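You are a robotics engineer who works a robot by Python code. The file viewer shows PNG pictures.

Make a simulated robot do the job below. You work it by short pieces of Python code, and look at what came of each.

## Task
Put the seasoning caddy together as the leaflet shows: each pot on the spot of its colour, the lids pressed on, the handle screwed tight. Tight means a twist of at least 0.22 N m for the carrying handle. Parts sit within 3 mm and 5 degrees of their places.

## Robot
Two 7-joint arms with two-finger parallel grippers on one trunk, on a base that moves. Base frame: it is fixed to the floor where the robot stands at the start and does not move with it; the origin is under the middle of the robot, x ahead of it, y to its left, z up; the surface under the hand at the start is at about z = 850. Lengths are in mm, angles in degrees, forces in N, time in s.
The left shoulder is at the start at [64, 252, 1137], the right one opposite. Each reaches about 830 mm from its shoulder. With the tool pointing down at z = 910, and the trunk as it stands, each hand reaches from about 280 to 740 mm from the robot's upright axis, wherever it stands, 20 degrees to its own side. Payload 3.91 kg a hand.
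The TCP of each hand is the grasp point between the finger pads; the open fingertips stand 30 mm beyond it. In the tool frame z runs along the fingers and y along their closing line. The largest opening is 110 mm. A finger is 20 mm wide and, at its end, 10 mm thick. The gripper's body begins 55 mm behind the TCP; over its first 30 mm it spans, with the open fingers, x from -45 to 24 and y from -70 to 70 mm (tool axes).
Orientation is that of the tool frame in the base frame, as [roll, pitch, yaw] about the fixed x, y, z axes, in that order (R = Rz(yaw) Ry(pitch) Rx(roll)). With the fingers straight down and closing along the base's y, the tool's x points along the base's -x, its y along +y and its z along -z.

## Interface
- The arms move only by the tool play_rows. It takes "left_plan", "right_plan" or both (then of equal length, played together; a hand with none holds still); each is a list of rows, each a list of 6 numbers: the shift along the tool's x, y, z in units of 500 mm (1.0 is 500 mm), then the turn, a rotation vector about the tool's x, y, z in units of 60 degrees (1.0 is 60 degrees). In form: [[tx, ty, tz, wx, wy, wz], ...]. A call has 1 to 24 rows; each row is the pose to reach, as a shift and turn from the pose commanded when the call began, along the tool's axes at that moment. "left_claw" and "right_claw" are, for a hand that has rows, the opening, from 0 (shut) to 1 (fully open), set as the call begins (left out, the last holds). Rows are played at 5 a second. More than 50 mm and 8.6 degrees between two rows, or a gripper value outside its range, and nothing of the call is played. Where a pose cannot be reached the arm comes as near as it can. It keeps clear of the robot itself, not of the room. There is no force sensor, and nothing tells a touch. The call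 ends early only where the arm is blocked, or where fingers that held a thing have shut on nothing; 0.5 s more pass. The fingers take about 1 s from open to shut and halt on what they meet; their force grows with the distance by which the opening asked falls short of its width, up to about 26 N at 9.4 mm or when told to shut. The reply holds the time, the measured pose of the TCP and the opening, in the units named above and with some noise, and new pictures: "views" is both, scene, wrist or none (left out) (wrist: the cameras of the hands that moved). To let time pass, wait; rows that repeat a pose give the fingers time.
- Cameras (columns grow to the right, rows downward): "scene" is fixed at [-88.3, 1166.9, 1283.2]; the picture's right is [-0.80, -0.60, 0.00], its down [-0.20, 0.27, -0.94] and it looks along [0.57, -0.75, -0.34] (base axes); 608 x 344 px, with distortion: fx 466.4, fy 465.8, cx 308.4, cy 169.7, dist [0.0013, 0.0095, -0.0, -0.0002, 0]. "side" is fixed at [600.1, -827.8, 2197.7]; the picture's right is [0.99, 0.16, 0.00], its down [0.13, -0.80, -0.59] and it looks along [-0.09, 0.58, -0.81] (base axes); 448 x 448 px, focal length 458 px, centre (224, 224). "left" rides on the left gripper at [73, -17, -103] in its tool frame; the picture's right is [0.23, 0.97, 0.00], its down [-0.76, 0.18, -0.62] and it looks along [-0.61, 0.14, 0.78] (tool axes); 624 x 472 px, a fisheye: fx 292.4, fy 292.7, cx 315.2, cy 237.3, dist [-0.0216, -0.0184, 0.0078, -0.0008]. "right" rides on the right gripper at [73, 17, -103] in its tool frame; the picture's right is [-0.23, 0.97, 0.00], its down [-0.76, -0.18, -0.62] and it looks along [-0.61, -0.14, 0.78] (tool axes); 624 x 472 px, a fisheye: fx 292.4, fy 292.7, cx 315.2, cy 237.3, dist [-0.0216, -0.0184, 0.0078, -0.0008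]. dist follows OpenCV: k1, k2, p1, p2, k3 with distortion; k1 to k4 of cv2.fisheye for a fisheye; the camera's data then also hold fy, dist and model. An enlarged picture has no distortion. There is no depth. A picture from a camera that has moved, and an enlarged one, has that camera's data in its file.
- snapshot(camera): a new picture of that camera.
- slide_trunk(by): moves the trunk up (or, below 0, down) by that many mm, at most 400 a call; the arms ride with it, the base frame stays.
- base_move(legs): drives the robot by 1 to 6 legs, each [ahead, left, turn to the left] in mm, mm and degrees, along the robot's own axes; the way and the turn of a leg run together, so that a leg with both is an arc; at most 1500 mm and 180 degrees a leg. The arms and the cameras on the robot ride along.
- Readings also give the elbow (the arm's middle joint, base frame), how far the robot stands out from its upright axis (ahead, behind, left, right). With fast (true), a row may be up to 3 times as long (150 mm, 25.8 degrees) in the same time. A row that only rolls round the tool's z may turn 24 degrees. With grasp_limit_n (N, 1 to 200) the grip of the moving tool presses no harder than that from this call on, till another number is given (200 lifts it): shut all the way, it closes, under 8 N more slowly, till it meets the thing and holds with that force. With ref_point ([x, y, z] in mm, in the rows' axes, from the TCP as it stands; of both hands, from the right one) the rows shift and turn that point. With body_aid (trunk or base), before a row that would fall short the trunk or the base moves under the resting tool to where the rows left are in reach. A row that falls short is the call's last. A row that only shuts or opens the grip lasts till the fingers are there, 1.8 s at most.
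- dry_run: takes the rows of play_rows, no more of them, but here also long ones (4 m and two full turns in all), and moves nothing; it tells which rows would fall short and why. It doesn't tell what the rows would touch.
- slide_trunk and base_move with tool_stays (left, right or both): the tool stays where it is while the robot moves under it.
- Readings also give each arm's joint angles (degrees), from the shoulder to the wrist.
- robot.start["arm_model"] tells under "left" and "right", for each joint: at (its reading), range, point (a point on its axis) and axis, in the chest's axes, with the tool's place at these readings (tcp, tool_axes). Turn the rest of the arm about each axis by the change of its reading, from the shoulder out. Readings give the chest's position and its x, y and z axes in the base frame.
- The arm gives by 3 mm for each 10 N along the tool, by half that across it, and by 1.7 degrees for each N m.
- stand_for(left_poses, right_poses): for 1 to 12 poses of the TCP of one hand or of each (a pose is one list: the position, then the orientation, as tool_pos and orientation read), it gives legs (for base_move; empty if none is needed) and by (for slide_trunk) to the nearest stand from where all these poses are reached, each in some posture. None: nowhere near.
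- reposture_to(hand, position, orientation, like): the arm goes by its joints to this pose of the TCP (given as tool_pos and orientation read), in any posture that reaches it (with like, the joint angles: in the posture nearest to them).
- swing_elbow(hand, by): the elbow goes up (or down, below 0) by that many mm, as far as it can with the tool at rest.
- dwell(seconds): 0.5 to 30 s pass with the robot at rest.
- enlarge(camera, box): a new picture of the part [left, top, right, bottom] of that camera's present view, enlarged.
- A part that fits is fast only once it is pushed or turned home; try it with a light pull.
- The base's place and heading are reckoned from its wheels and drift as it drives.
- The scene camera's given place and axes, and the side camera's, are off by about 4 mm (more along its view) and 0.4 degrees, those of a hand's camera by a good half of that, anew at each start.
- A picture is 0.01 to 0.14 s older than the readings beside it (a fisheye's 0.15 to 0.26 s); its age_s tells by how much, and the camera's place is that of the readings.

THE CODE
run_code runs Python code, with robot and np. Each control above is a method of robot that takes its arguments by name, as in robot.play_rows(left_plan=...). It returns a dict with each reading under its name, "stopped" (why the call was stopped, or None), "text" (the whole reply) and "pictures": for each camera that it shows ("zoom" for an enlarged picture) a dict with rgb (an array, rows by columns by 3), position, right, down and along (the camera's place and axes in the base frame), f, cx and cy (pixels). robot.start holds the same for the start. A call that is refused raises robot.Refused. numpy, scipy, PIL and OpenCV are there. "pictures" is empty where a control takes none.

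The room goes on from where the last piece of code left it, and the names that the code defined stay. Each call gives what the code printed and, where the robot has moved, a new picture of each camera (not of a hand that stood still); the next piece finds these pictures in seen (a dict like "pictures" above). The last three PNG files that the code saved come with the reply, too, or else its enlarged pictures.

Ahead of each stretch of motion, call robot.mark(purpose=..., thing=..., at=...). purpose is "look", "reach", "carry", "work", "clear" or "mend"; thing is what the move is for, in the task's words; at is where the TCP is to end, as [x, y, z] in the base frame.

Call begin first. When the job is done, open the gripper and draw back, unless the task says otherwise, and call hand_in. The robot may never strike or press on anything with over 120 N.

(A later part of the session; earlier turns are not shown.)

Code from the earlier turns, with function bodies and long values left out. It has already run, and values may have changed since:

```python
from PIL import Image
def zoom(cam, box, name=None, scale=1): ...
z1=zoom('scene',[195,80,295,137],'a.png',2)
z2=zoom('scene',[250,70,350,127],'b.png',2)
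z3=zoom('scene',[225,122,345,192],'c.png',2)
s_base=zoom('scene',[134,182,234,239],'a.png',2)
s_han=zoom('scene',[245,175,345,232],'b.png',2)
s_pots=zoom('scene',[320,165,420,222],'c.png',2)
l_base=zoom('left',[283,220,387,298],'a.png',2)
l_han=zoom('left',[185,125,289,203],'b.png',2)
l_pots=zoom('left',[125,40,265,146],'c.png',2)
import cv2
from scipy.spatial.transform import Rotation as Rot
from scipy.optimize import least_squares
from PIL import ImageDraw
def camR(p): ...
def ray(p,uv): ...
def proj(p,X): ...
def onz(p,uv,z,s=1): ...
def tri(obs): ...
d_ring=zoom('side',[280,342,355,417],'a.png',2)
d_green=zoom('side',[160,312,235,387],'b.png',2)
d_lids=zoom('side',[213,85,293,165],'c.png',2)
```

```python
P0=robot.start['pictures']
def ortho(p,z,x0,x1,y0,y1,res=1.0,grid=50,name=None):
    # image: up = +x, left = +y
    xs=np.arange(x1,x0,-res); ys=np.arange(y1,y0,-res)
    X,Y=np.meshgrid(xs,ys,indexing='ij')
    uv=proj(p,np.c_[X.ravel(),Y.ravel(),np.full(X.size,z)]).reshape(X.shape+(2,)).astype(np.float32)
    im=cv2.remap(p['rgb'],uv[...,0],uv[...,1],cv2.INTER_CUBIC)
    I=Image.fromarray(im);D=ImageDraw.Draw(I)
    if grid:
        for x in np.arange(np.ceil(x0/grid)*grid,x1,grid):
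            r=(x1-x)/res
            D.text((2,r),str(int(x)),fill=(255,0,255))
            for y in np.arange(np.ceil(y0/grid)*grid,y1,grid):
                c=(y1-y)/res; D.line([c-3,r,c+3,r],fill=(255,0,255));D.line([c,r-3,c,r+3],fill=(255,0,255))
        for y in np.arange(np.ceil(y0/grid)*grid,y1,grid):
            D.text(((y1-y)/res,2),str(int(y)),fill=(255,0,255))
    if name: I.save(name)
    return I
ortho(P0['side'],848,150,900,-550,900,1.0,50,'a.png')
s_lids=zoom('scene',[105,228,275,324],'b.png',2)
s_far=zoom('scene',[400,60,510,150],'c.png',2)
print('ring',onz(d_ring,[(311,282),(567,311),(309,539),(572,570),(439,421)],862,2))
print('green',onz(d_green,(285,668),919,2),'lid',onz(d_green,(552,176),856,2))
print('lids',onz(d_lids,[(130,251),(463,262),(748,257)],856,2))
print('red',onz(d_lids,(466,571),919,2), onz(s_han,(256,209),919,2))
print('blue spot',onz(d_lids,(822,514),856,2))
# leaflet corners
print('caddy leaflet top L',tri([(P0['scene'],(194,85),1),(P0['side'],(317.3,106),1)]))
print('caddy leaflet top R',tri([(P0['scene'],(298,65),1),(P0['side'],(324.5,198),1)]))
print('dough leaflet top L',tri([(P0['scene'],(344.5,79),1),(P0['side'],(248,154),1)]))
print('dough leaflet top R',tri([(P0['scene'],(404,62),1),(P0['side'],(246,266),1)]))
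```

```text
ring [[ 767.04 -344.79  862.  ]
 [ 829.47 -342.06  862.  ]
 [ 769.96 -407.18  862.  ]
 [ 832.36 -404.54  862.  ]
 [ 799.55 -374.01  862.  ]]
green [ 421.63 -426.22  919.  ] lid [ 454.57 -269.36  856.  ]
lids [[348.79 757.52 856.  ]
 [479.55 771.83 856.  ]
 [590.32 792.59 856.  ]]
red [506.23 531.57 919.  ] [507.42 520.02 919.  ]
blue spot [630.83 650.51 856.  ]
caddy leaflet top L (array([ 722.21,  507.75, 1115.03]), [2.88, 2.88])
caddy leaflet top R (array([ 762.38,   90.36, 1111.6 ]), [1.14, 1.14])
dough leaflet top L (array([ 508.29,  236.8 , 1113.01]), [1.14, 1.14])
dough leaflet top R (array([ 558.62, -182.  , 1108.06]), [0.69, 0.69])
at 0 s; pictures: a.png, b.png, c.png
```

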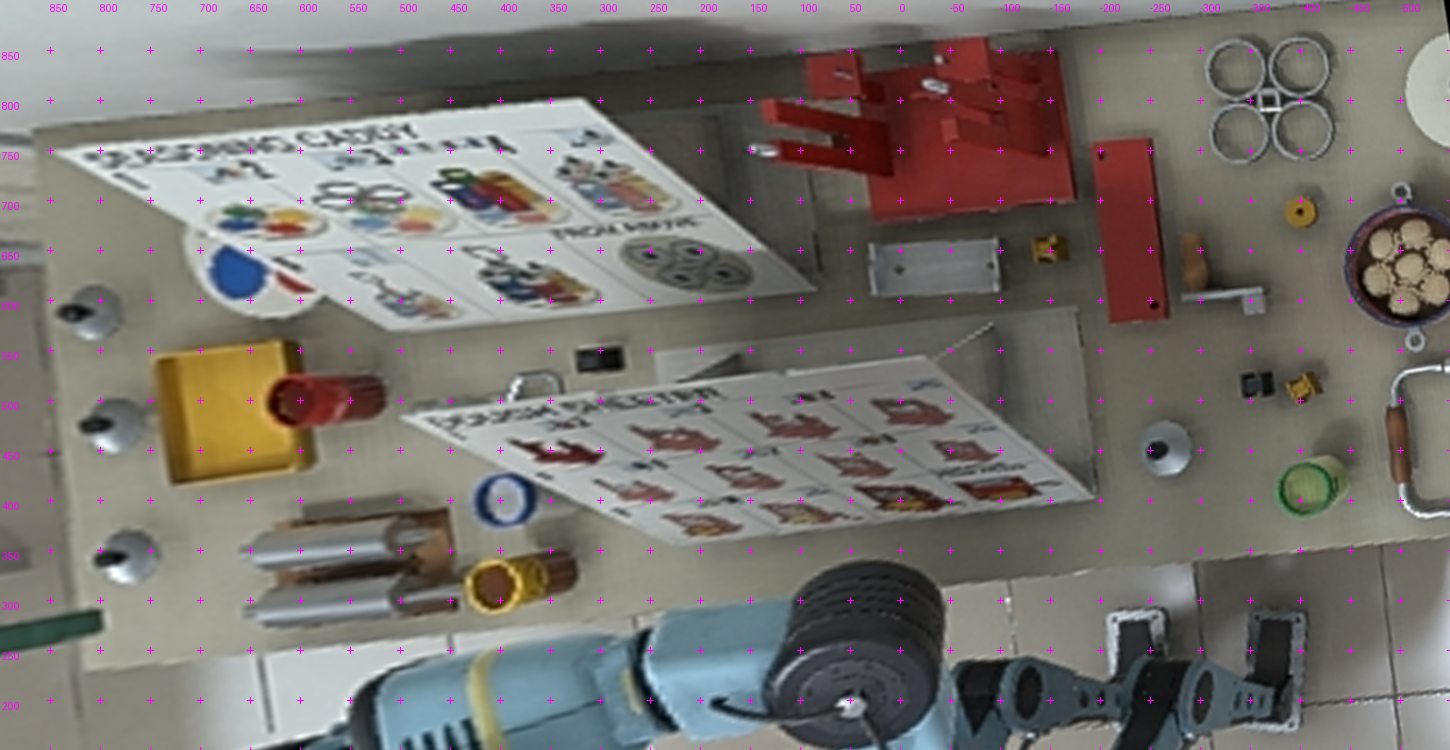

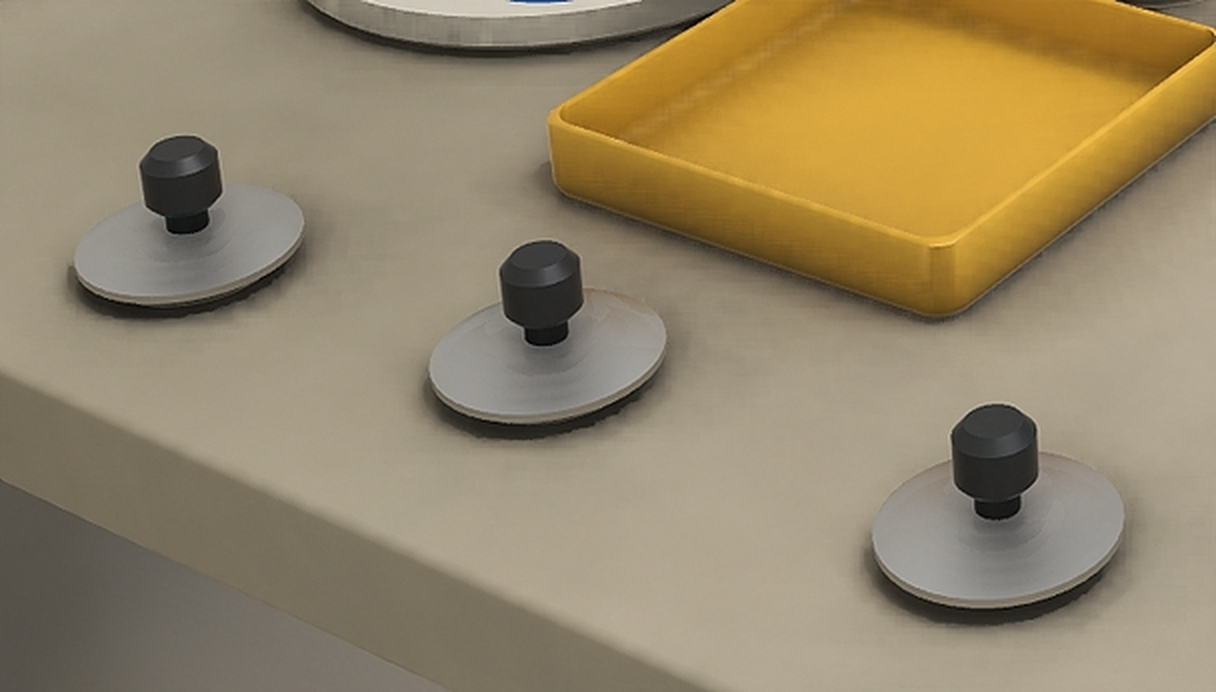

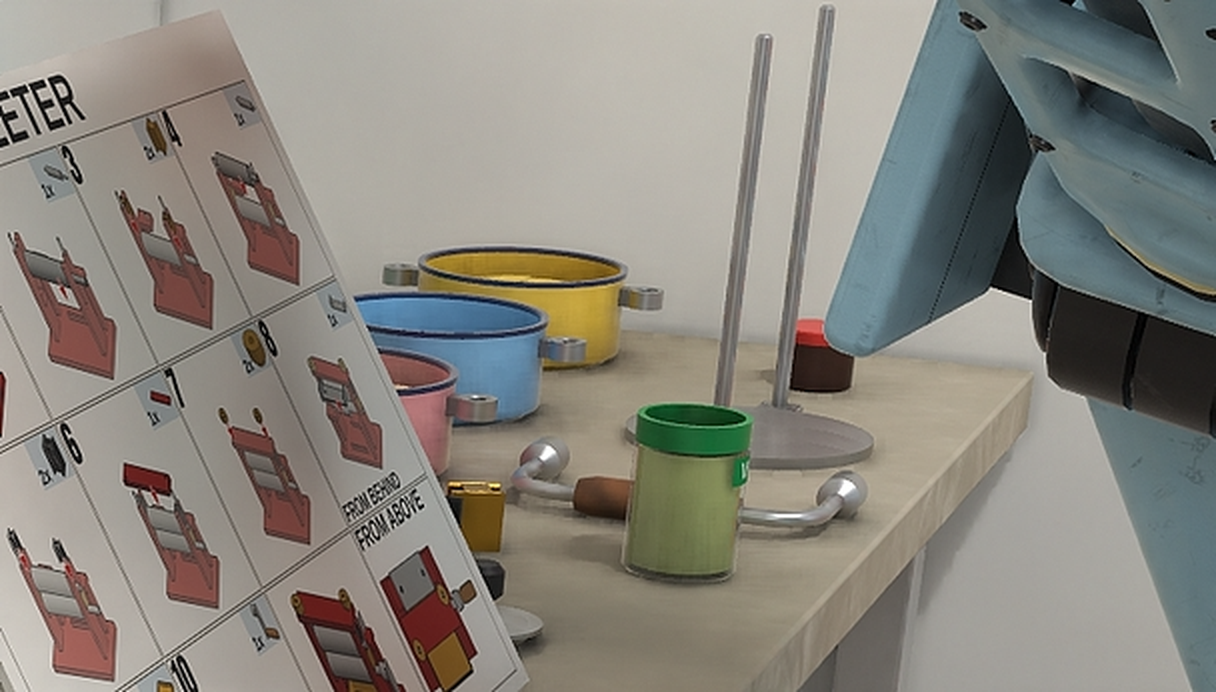

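```python
g1=zoom('scene',[250,0,430,102],'a.png',2)
g2=zoom('side',[150,0,260,110],'b.png',2)
g3=zoom('side',[0,40,300,380],'c.png',2)
print(robot.stand_for(left_poses=[[800,-374,882,180,0,-132]]))
print(robot.stand_for(right_poses=[[800,-374,882,180,0,-132]]))
print(robot.stand_for(left_poses=[[800,-374,882,180,0,138]],right_poses=[[421,-426,910,180,0,180]]))
print(robot.stand_for(left_poses=[[672,599,920,180,0,138]],right_poses=[[700,634,920,180,0,-132]]))
```

```text
{'stopped': None, 'text': 'legs: [[225.0, -375.0, 0.0], [0.0, 0.0, -15.0]]\nby: 0.0', 'legs': [[225.0, -375.0, 0.0], [0.0, 0.0, -15.0]], 'by': 0.0, 'pictures': {}}
{'stopped': None, 'text': 'legs: [[225.0, -75.0, 0.0]]\nby: 0.0', 'legs': [[225.0, -75.0, 0.0]], 'by': 0.0, 'pictures': {}}
{'stopped': None, 'text': 'legs: [[150.0, -375.0, 0.0], [0.0, 0.0, -30.0]]\nby: 0.0', 'legs': [[150.0, -375.0, 0.0], [0.0, 0.0, -30.0]], 'by': 0.0, 'pictures': {}}
{'stopped': None, 'text': 'legs: [[150.0, 450.0, 0.0], [0.0, 0.0, 15.0]]\nby: 0.0', 'legs': [[150.0, 450.0, 0.0], [0.0, 0.0, 15.0]], 'by': 0.0, 'pictures': {}}
at 0 s; pictures: scene, side, a.png, b.png, c.png
```

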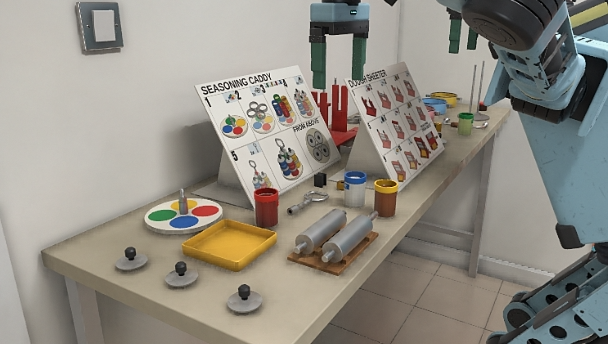

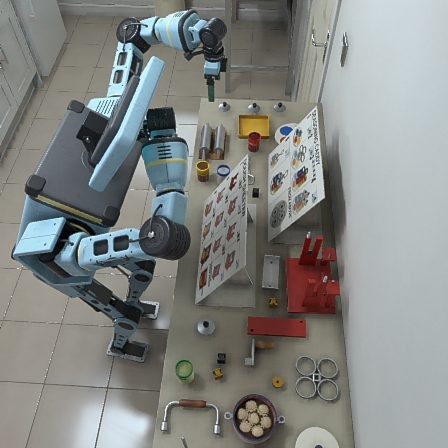

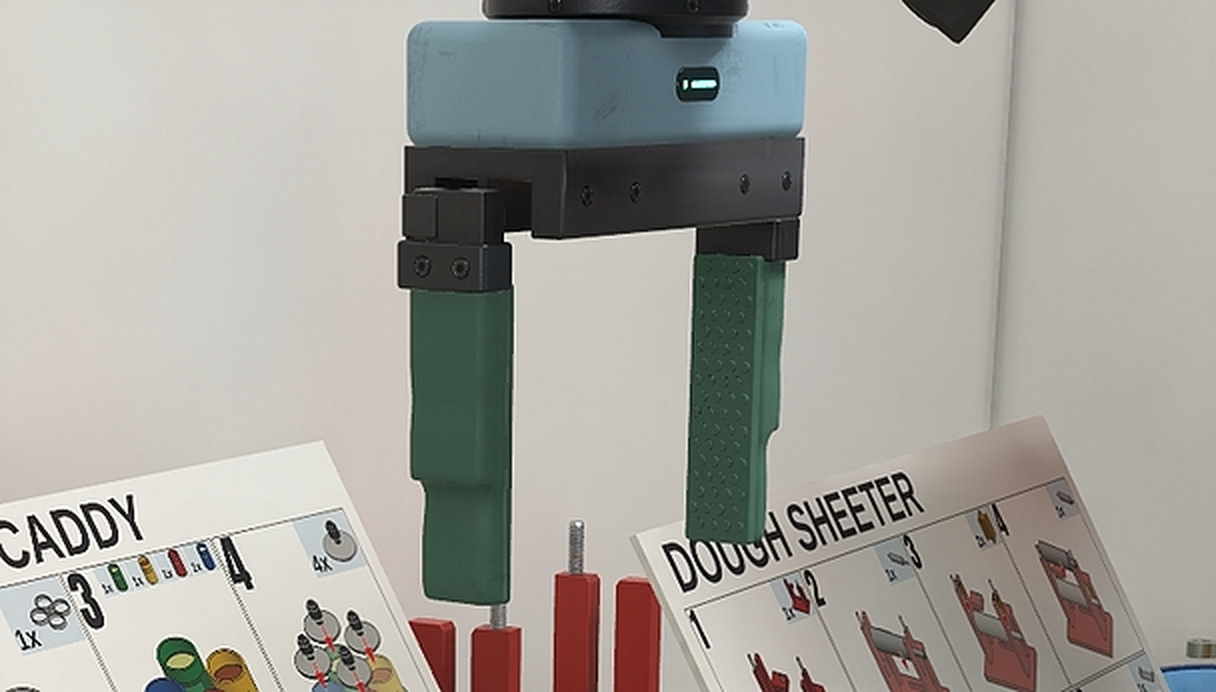

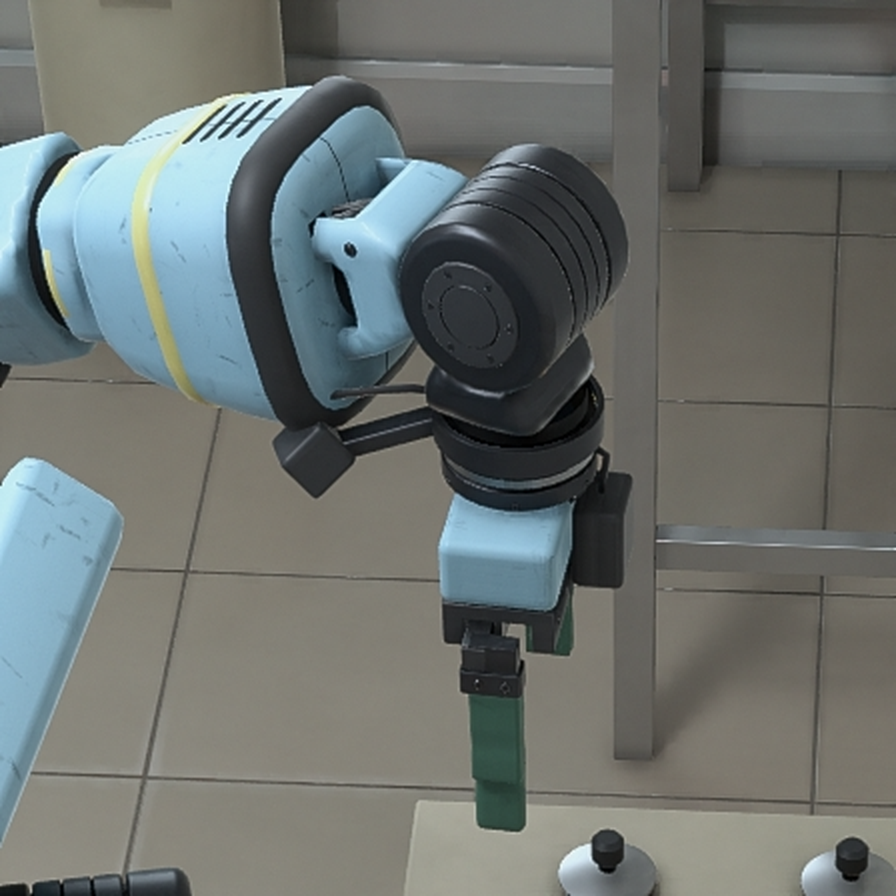

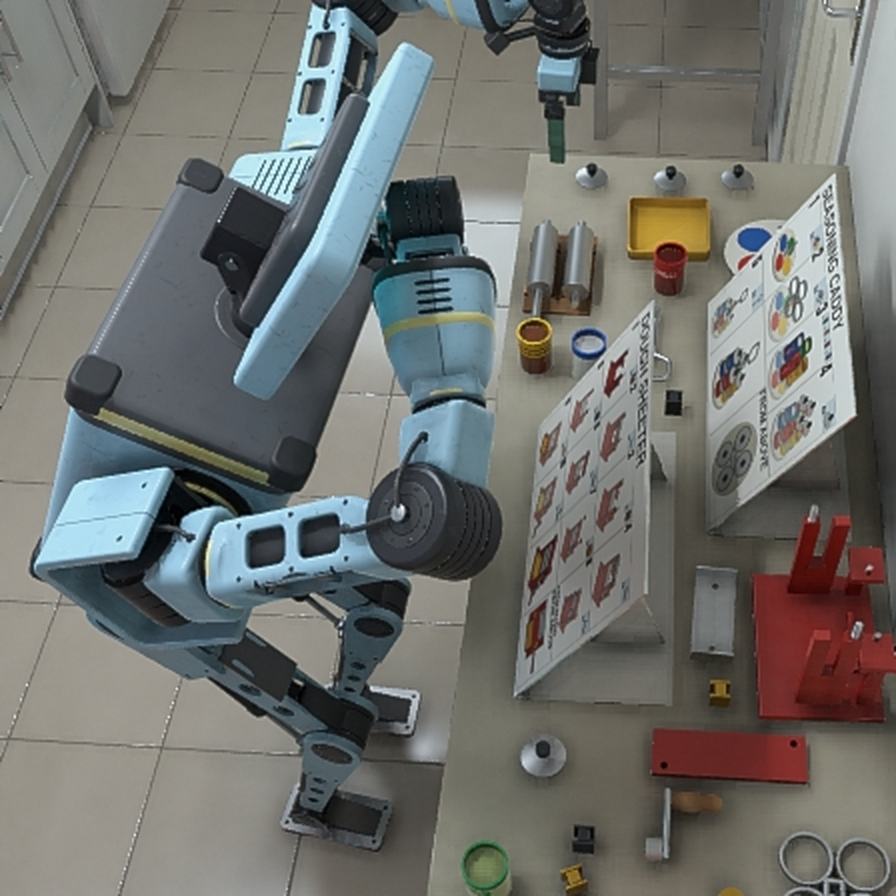

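```python
def ony(p,uv,y,s=1):
    d=ray(p,np.array(uv,float)/s); t=(y-p['position'][1])/d[:,1]
    return p['position']+d*t[:,None]
pts=[(520,118),(540,175),(557,225),(565,247),(503,315),(590,255)]
for y in (150,0,-150): print(y,ony(P0['scene'],pts,y).round())
print('table FL',onz(P0['side'],(200.3,97.7),848),'BL',onz(P0['side'],(322,102),848),'front',onz(P0['side'],(152.5,447),848),'back',onz(d_ring,[(775,5),(862,890)],848,2))
print('table BL scene',onz(P0['scene'],(42,250),848))
print('fingertip proj', proj(g1,[[350.5+a,482.2+b,1151.1] for a in (-10,10) for b in (-55,65)])*2)
print('fingertip proj', proj(g2,[[350.5+a,482.2+b,1151.1] for a in (-10,10) for b in (-65,)])*2)
AM=robot.start['arm_model']
def fk_chest(h,q):
    m=AM[h]; R=np.eye(3); t=np.zeros(3); P=[];A=[]
    for i in range(7):
        a=np.array(m['axis'][i]);a=a/np.linalg.norm(a);p=np.array(m['point'][i])
        P.append(R@p+t);A.append(R@a)
        Ri=Rot.from_rotvec(a*np.radians(q[i]-m['at'][i])).as_matrix()
        t=R@(p-Ri@p)+t; R=R@Ri
    return R@np.array(m['tcp'])+t, R@np.array(m['tool_axes']).T, np.array(P), np.array(A)
def chest(r): return np.array(r['chest position']), np.array(r['chest axes']).T
def fk(h,q,ch):
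    c,C=ch; p,R,P,A=fk_chest(h,q)
    return C@p+c, C@R, P@C.T+c, A@C.T
for h in ('left','right'):
    p,R,P,A=fk(h,robot.start[h+'_joint angles'],chest(robot.start)); print(p,R,P)
import inspect
print([a for a in dir(robot) if not a.startswith('_')])
print(robot.dry_run(left_plan=[[-0.6,0.2,0.5,0,0,0]]))
```

```text
150 [[ 131.  150. 1057.]
 [  75.  150.  943.]
 [  26.  150.  842.]
 [   4.  150.  798.]
 [ 100.  150.  583.]
 [ -43.  150.  795.]]
0 [[ 163.    0. 1023.]
 [  99.    0.  893.]
 [  43.    0.  777.]
 [  17.    0.  726.]
 [ 128.    0.  479.]
 [ -36.    0.  723.]]
-150 [[ 195. -150.  990.]
 [ 123. -150.  843.]
 [  60. -150.  712.]
 [  31. -150.  655.]
 [ 156. -150.  376.]
 [ -29. -150.  651.]]
table FL [227.85 815.34 848.  ] BL [774.34 872.71 848.  ] front [ 373.11 -626.67  848.  ] back [[ 882.35 -249.01  848.  ]
 [ 903.63 -463.05  848.  ]]
table BL scene [768.58 853.04 848.  ]
fingertip proj [[778.98 537.3 ]
 [522.74 600.11]
 [714.99 530.35]
 [455.01 591.41]]
fingertip proj [[463.71 846.53]
 [509.87 851.41]]
[ 350.92  482.27 1181.47] [[-1. -0.  0.]
 [-0.  1. -0.]
 [-0. -0. -1.]] [[  63.06  182.3  1138.41]
 [  63.06  252.3  1138.41]
 [  54.19  342.44 1180.44]
 [  61.38  550.63 1288.87]
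 [ 157.34  546.17 1325.49]
 [ 350.88  482.42 1371.54]
 [ 350.92  482.38 1316.53]]
[ 296.8    31.01 1206.25] [[-1. -0.  0.]
 [-0.  1.  0.]
 [-0.  0. -1.]] [[  63.06 -181.7  1138.41]
 [  63.06 -251.7  1138.41]
 [ 153.93 -259.35 1179.18]
 [ 362.58 -249.98 1286.58]
 [ 359.15 -157.69 1331.56]
 [ 296.66   30.91 1396.23]
 [ 296.72   30.94 1341.22]]
['Refused', 'start']
{'stopped': None, 'text': 'left hand would fall short: row 1 (row 1: joint 2 at its end (1 is at the shoulder); short by 40.0 mm and 0.0 degrees; no clear posture reaches the last pose from here; it does with the base 100.0 mm ahead and 0.0 to the left; it does with the tool turned by [21.0, -21.0, 0.0] degrees about the base axes; with body_aid the robot looks for a place from which the rows are in reach)', 'left hand would fall short': 'row 1 (row 1: joint 2 at its end (1 is at the shoulder); short by 40.0 mm and 0.0 degrees; no clear posture reaches the last pose from here; it does with the base 100.0 mm ahead and 0.0 to the left; it does with the tool turned by [21.0, -21.0, 0.0] degrees about the base axes; with body_aid the robot looks for a place from which the rows are in reach)', 'pictures': {}}
at 0 s; pictures: scene, side
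```

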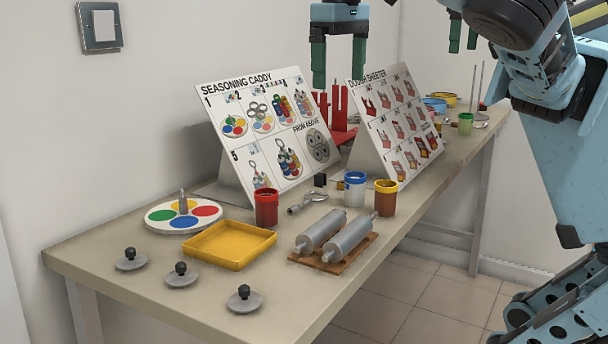

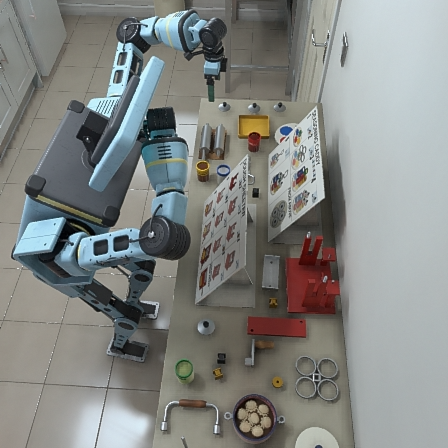

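```python
lf1=zoom('left',[105,145,225,265],'a.png',2)
lf2=zoom('left',[380,190,500,310],'b.png',2)
rf1=zoom('right',[120,188,240,308])
rf2=zoom('right',[405,142,525,262])
I=Image.new('RGB',(1248,624));I.paste(Image.fromarray(rf1['rgb']),(0,0));I.paste(Image.fromarray(rf2['rgb']),(624,0));I.save('c.png')
def pose(r,h): return np.array(r[h+'_tool_pos'],float), Rot.from_euler('xyz',r[h+'_orientation'],degrees=True).as_matrix()
for h,ims in (('left',(lf1,lf2)),('right',(rf1,rf2))):
    p,R=pose(robot.start,h)
    print(h,'cam in tool',R.T@(ims[0]['position']-p)); print(np.array2string(camR(ims[0])@R,precision=4))
    for im,sy in zip(ims,(-1,1)):
        print(proj(im,[p+R@[x,sy*55,z] for z in (30,0) for x in (10,-10)])*2)
r=robot.snapshot(camera='left'); print(r['text'], r.keys(), r['pictures']['left']['position'], r['pictures']['left']['along'])
```

```text
left cam in tool [  72.05  -17.87 -102.43]
[[ 0.2268  0.974   0.0006]
 [-0.7611  0.1776 -0.6239]
 [-0.6078  0.1409  0.7815]]
[[1151.27  301.59]
 [1150.57  558.  ]
 [ 997.12  505.76]
 [1011.31  790.48]]
[[347.58 155.89]
 [218.99 396.2 ]
 [506.37 430.87]
 [342.51 687.52]]
right cam in tool [  73.45   16.77 -102.93]
[[-0.2249  0.9744 -0.0011]
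 [-0.7625 -0.1767 -0.6225]
 [-0.6067 -0.1391  0.7827]]
[[1020.53  204.61]
 [1140.88  433.17]
 [ 873.48  468.09]
 [1026.49  712.03]]
[[110.43 348.61]
 [109.83 600.79]
 [265.15 552.68]
 [249.53 832.23]]
taken dict_keys(['stopped', 'text', 'taken', 'pictures']) [ 278.3  464.2 1283.4] [ 0.61  0.14 -0.78]
at 0 s; pictures: a.png, b.png, c.png
```

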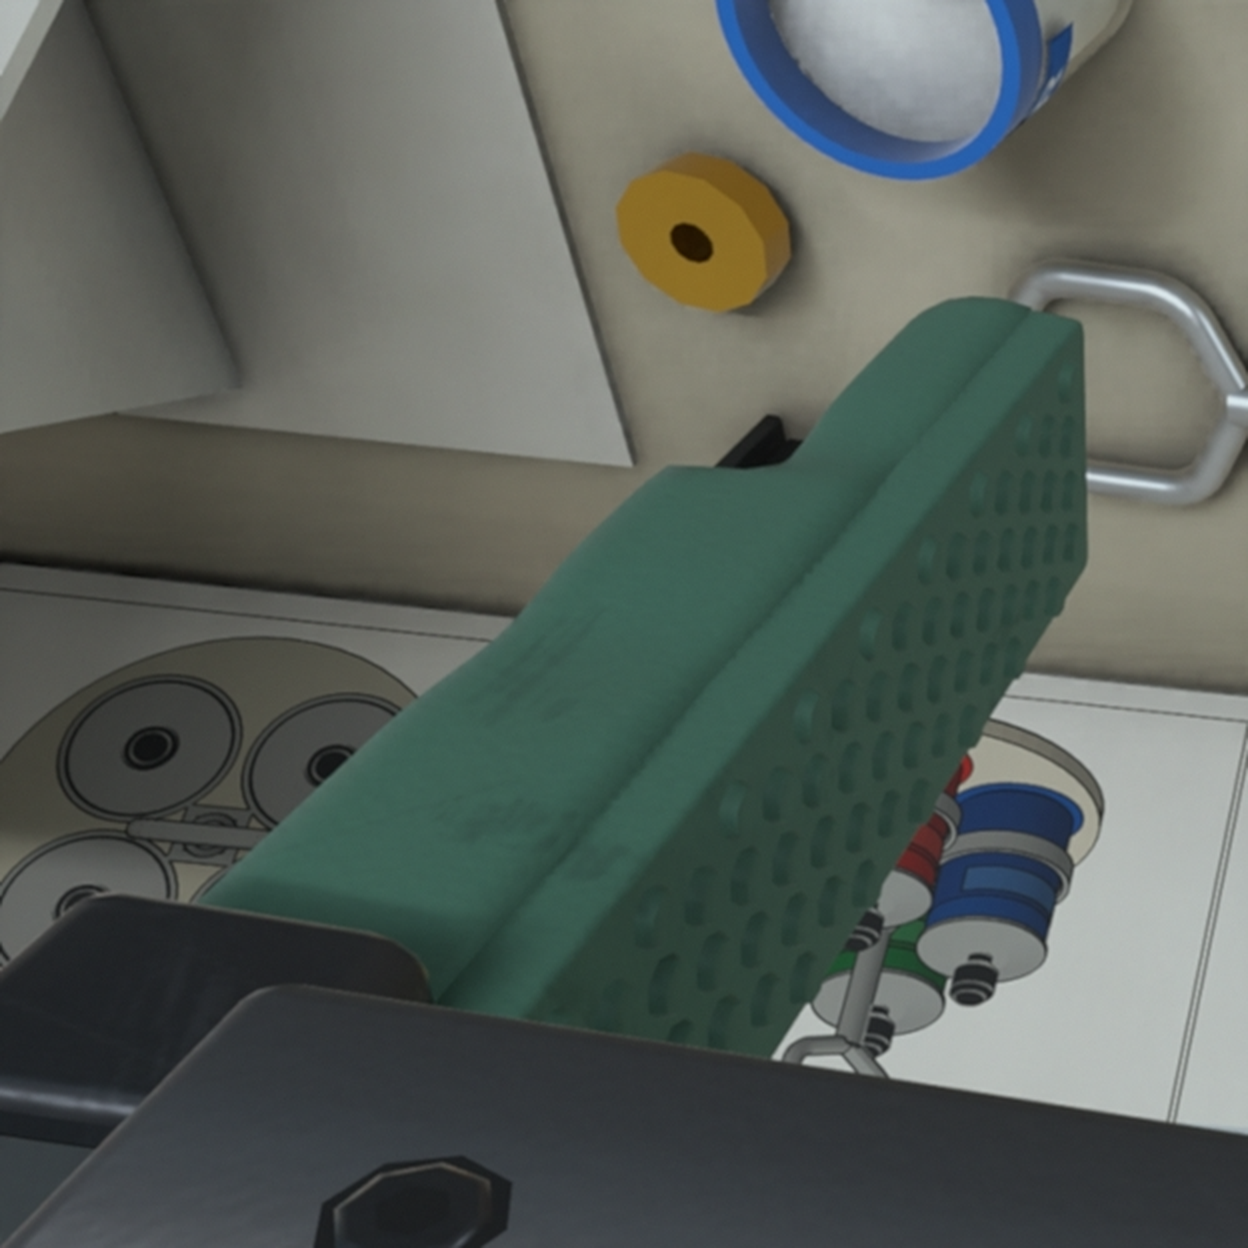

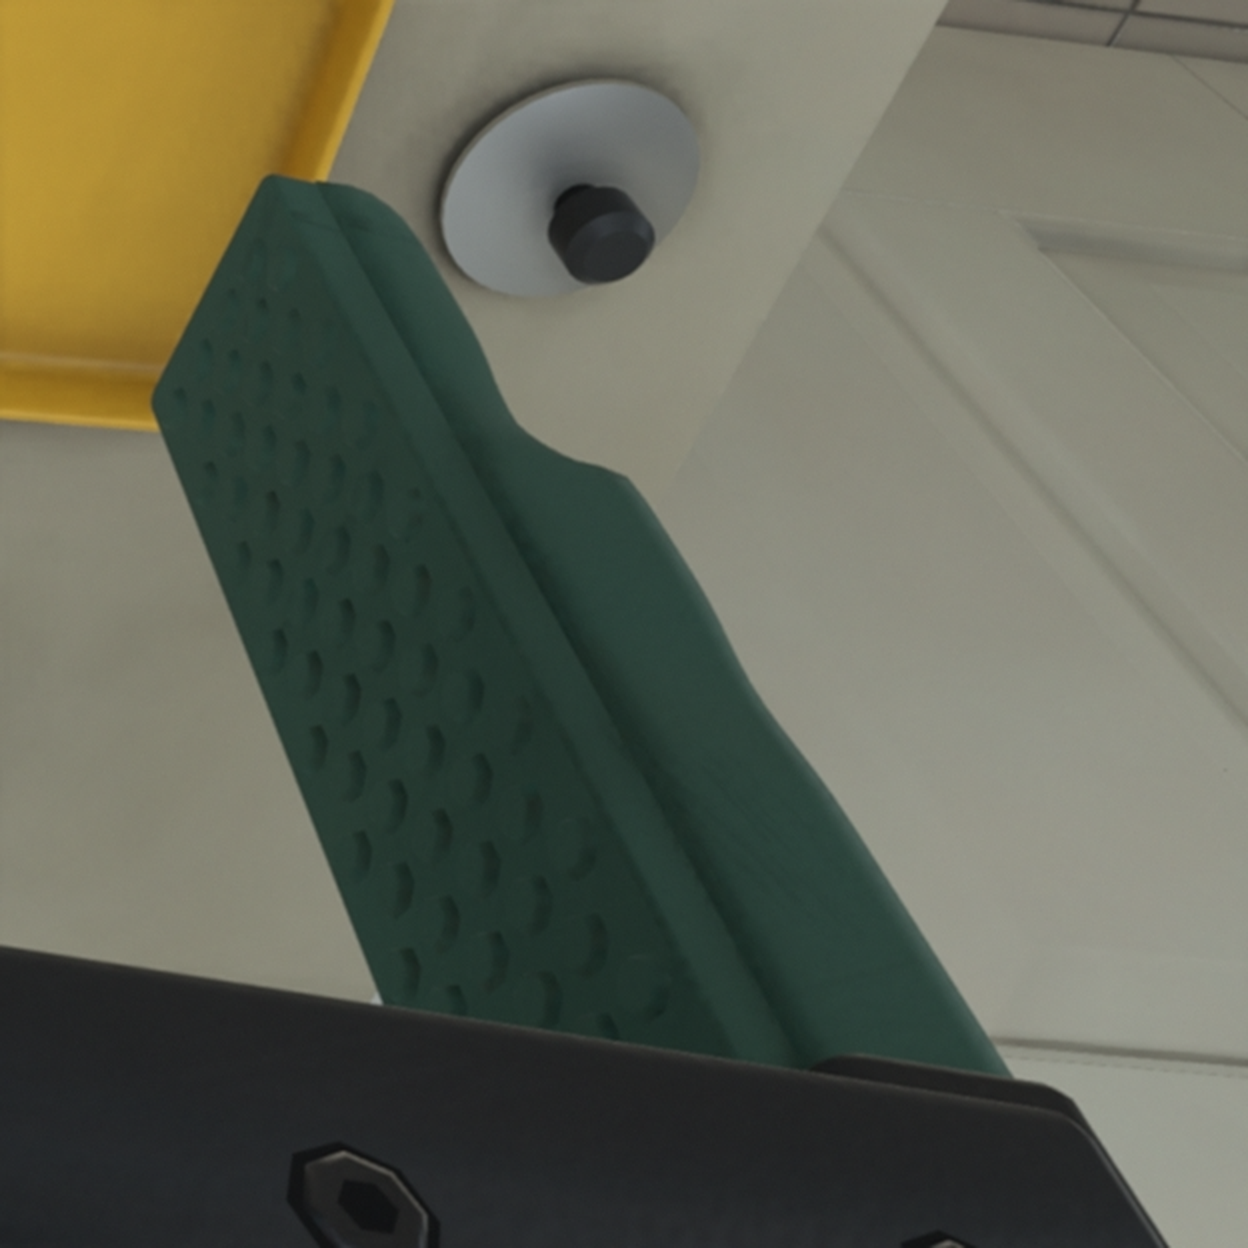

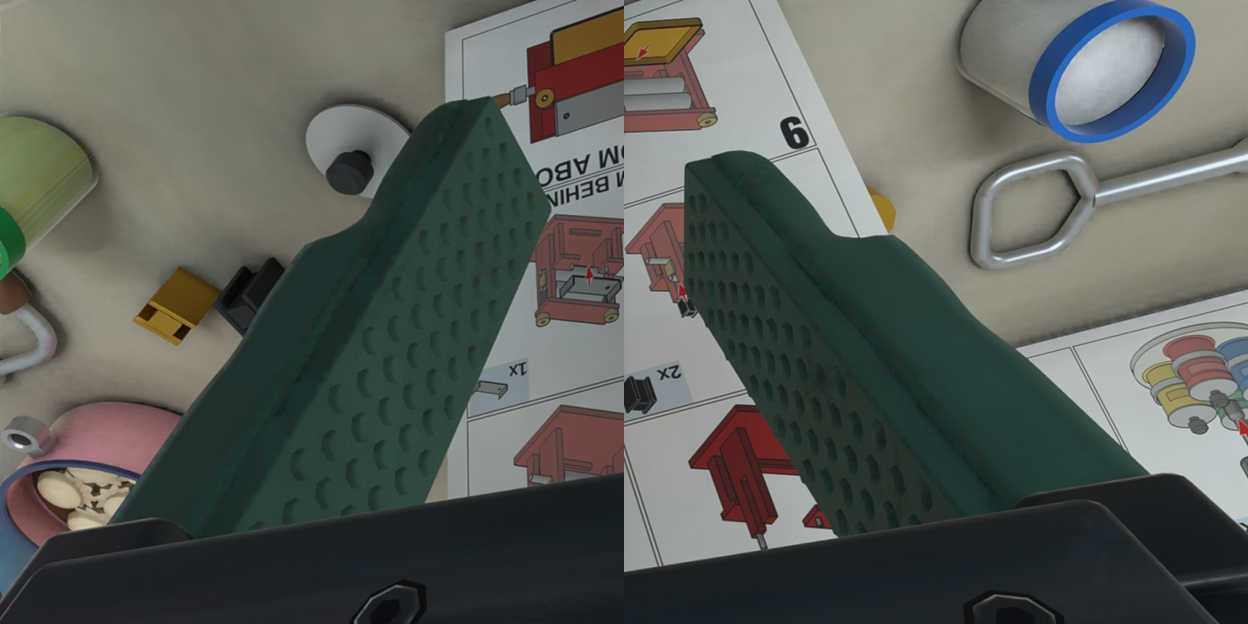

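```python
from scipy.ndimage import map_coordinates, gaussian_filter
STAND=0
def zoom(cam, box, name=None, scale=1):
    r=robot.enlarge(camera=cam, box=[float(b) for b in box])
    p=r['pictures']['zoom']; p['cam']=cam; p['stand']=STAND
    if name: save(p['rgb'],name,scale)
    return p
def save(a,name,scale=1):
    im=Image.fromarray(a) if isinstance(a,np.ndarray) else a
    if scale!=1: im=im.resize((int(im.width*scale),int(im.height*scale)),Image.LANCZOS)
    im.save(name)
def tile(ims,name,cols=2):
    ims=[Image.fromarray(i['rgb']) if isinstance(i,dict) else i for i in ims]
    w=max(i.width for i in ims); rows=[ims[k:k+cols] for k in range(0,len(ims),cols)]
    hs=[max(i.height for i in r) for r in rows]
    I=Image.new('RGB',(w*min(cols,len(ims)),sum(hs)));y=0
    for r,h in zip(rows,hs):
        for k,i in enumerate(r): I.paste(i,(k*w,y))
        y+=h
    I.save(name)
for c,L in dict(scene=[s_base,s_han,s_pots,s_lids,s_far,g1,z1,z2,z3],left=[l_base,l_han,l_pots,lf1,lf2],right=[rf1,rf2],side=[d_ring,d_green,d_lids,g2,g3]).items():
    for p in L+[P0[c]]: p['cam']=c;p['stand']=0
l_red=zoom('left',[260,140,364,244]); l_lid=zoom('left',[400,105,520,225])
r_pots=zoom('right',[460,65,564,169]); r_green=zoom('right',[75,185,195,305])
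d_pots=zoom('side',[185,140,260,215]); d_leaf=zoom('side',[240,100,340,200])
tile([l_red,l_lid,r_pots,r_green],'a.png'); tile([d_pots,d_leaf],'b.png')
```

```text
at 0 s; pictures: a.png, b.png
```

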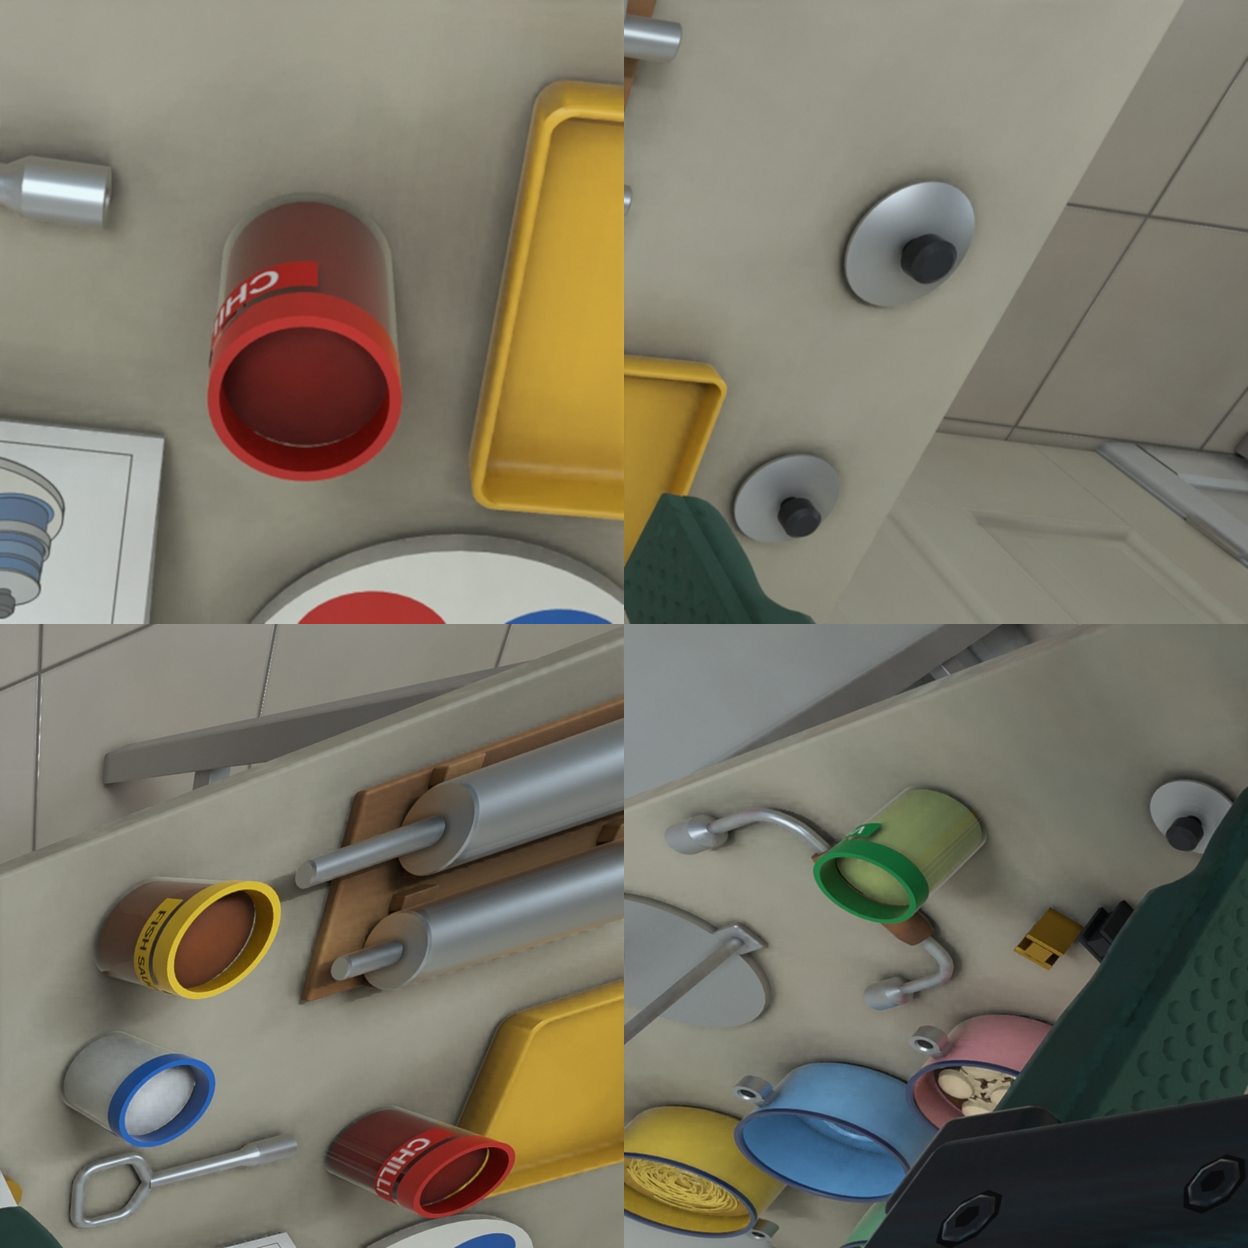

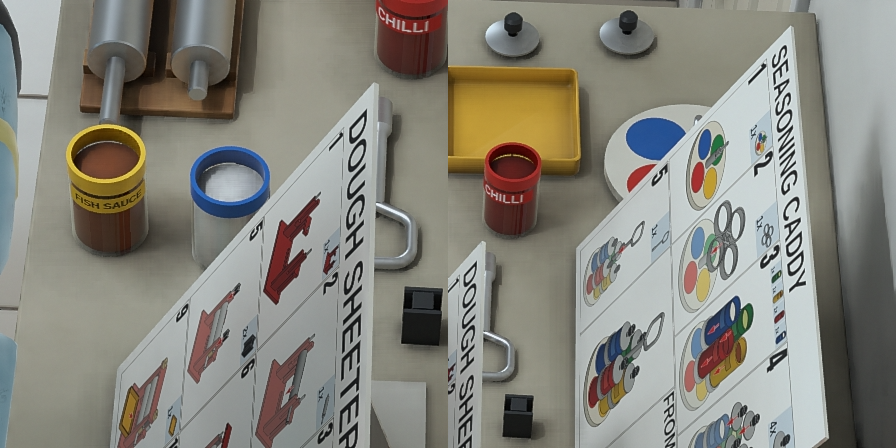

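```python
def circ(c,r,n=90,a0=0,a1=360):
    a=np.radians(np.linspace(a0,a1,n,endpoint=False)); return np.c_[c[0]+r*np.cos(a),c[1]+r*np.sin(a),np.full(n,c[2])]
def edge_search(p,uv,nrm,w,sign=0,thr=3.0):
    if 'sm' not in p: p['sm']=gaussian_filter(p['rgb'].astype(np.float32),(0.8,0.8,0))
    im=p['sm'];H,W=im.shape[:2]
    t=np.arange(-w-1,w+1.01,0.25)
    S=uv[:,None,:]+nrm[:,None,:]*t[None,:,None]
    ok=(S[...,0].min(1)>1)&(S[...,0].max(1)<W-2)&(S[...,1].min(1)>1)&(S[...,1].max(1)<H-2)
    V=np.stack([map_coordinates(im[...,k],[S[...,1]-0.5,S[...,0]-0.5],order=1,mode='nearest') for k in range(3)],-1)
    G=V[:,4:]-V[:,:-4]; tt=t[2:-2]
    g=np.linalg.norm(G,axis=2) if sign==0 else sign*G.sum(2)/1.732
    g=gaussian_filter(g,(0,1.2))
    k=g.argmax(1); i=np.arange(len(k)); ok&=(k>0)&(k<len(tt)-1)&(g[i,k]>thr)
    k=np.clip(k,1,len(tt)-2); a,b,c=g[i,k-1],g[i,k],g[i,k+1]
    off=tt[k]+0.25*np.clip(0.5*(a-c)/(a-2*b+c-1e-9),-1,1)
    return uv+nrm*off[:,None],ok
def find_circle(p,c,r,ws=(6,3,2),sign=0,fixr=False,a0=0,a1=360,mask=None,tol=0.8):
    c=np.array(c,float)
    for w in ws:
        uv=proj(p,circ(c,r,120,a0,a1)); tg=proj(p,circ(c,r,120,a0+0.1,a1+0.1))-uv; out=proj(p,circ(c,r+0.1,120,a0,a1))-uv
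        n=np.c_[tg[:,1],-tg[:,0]]; n/=np.linalg.norm(n,axis=1,keepdims=True); n*=np.sign((n*out).sum(1))[:,None]
        sc=(n*out).sum(1)/0.1
        e,ok=edge_search(p,uv,n,w,sign)
        if mask is not None: ok&=mask(e)
        e=e[ok];sc=sc[ok];X=onz(p,e,c[2])
        f=lambda x:(np.hypot(X[:,0]-x[0],X[:,1]-x[1])-(r if fixr else x[2]))*sc
        s=least_squares(f,[c[0],c[1],r],loss='soft_l1',f_scale=0.5)
        s=least_squares(f,s.x,loss='cauchy',f_scale=0.4)
        res=f(s.x); c[:2]=s.x[:2]
        if not fixr: r=s.x[2]
    return c,r,e[np.abs(res)<tol]
def draw(p,ptsl,scale=1,cols=('magenta','cyan','yellow','lime','orange','white'),rad=0.7):
    I=Image.fromarray(p['rgb'])
    if scale!=1: I=I.resize((I.width*scale,I.height*scale),Image.LANCZOS)
    D=ImageDraw.Draw(I)
    for k,P in enumerate(ptsl):
        for u,v in np.atleast_2d(P)*scale-0.5:
            if abs(u)<1e4 and abs(v)<1e4: D.ellipse([u-rad+.5,v-rad+.5,u+rad+.5,v+rad+.5],fill=cols[k%len(cols)])
    return I
COBS=[];POBS=[]
def addc(name,p,uv,z,r,s=1,**k):
    c,rr,e=find_circle(p,onz(p,uv,z,s),r,**k); print(name,p['cam'],c,round(rr,2),len(e)); COBS.append((name,p,e)); return e
for n,a,b in (('sB',(607,482),(834,543)),('sR',(863,348),(463,509)),('sG',(346,401),(763,803)),('sY',(606,275),(413,773))):
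    addc(n,s_base,a,854,29,2); addc(n,l_base,b,854,29,2)
addc('sB',d_lids,(822,514),854,29,2)
for n,L in dict(pY=[(s_pots,(804,223),2),(l_pots,(746,565),2),(r_pots,(224,940-624),1),(d_pots,(106,153),1)],
                pB=[(s_pots,(430,120),2),(l_pots,(748,983),2),(rf2,(1121-624,78),1),(d_pots,(230,175),1)],
                pR=[(s_han,(256,208),2),(l_red,(304,398),1),(r_pots,(468,1180-624),1),(d_lids,(466,571),2)],
                pG=[(r_green,(865-624,887-624),1),(d_green,(285,668),2)]).items():
    for p,uv,s in L: addc(n,p,uv,916,21.3,s,ws=(3.5,2.5,2),sign=1)
ims=[]
for p in (l_pots,r_pots,l_red,r_green,s_pots,d_pots): ims.append(draw(p,[e for n,q,e in COBS if q is p]))
tile(ims,'a.png',3)
```

```text
sB scene [642.13 625.56 854.  ] 29.23 120
sB left [634.67 626.04 854.  ] 29.33 120
sR scene [648.74 562.93 854.  ] 29.21 120
sR left [641.61 563.   854.  ] 29.34 120
sG scene [704.65 632.74 854.  ] 29.22 120
sG left [697.81 632.82 854.  ] 29.33 92
sY scene [711.22 570.15 854.  ] 29.22 97
sY left [704.81 569.77 854.  ] 29.35 113
sB side [631.9  652.19 854.  ] 29.21 83
pY scene [339.35 322.65 916.  ] 22.02 120
pY left [332.2 319.5 916. ] 22.12 120
pY right [329.2  330.19 916.  ] 22.23 120
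pY side [330.59 342.87 916.  ] 22.02 120
pB scene [419.89 317.49 916.  ] 22.01 94
pB left [413.44 313.24 916.  ] 22.05 56
pB right [411.02 324.4  916.  ] 21.82 66
pB side [411.35 336.93 916.  ] 21.79 72
pR scene [513.37 513.47 916.  ] 22.01 118
pR left [507.13 510.29 916.  ] 22.12 120
pR right [505.75 521.7  916.  ] 22.2 120
pR side [505.99 533.87 916.  ] 22.05 119
pG right [ 420.57 -442.6   916.  ] 22.15 63
pG side [ 421.14 -425.1   916.  ] 22.05 104
at 0 s; pictures: a.png
```

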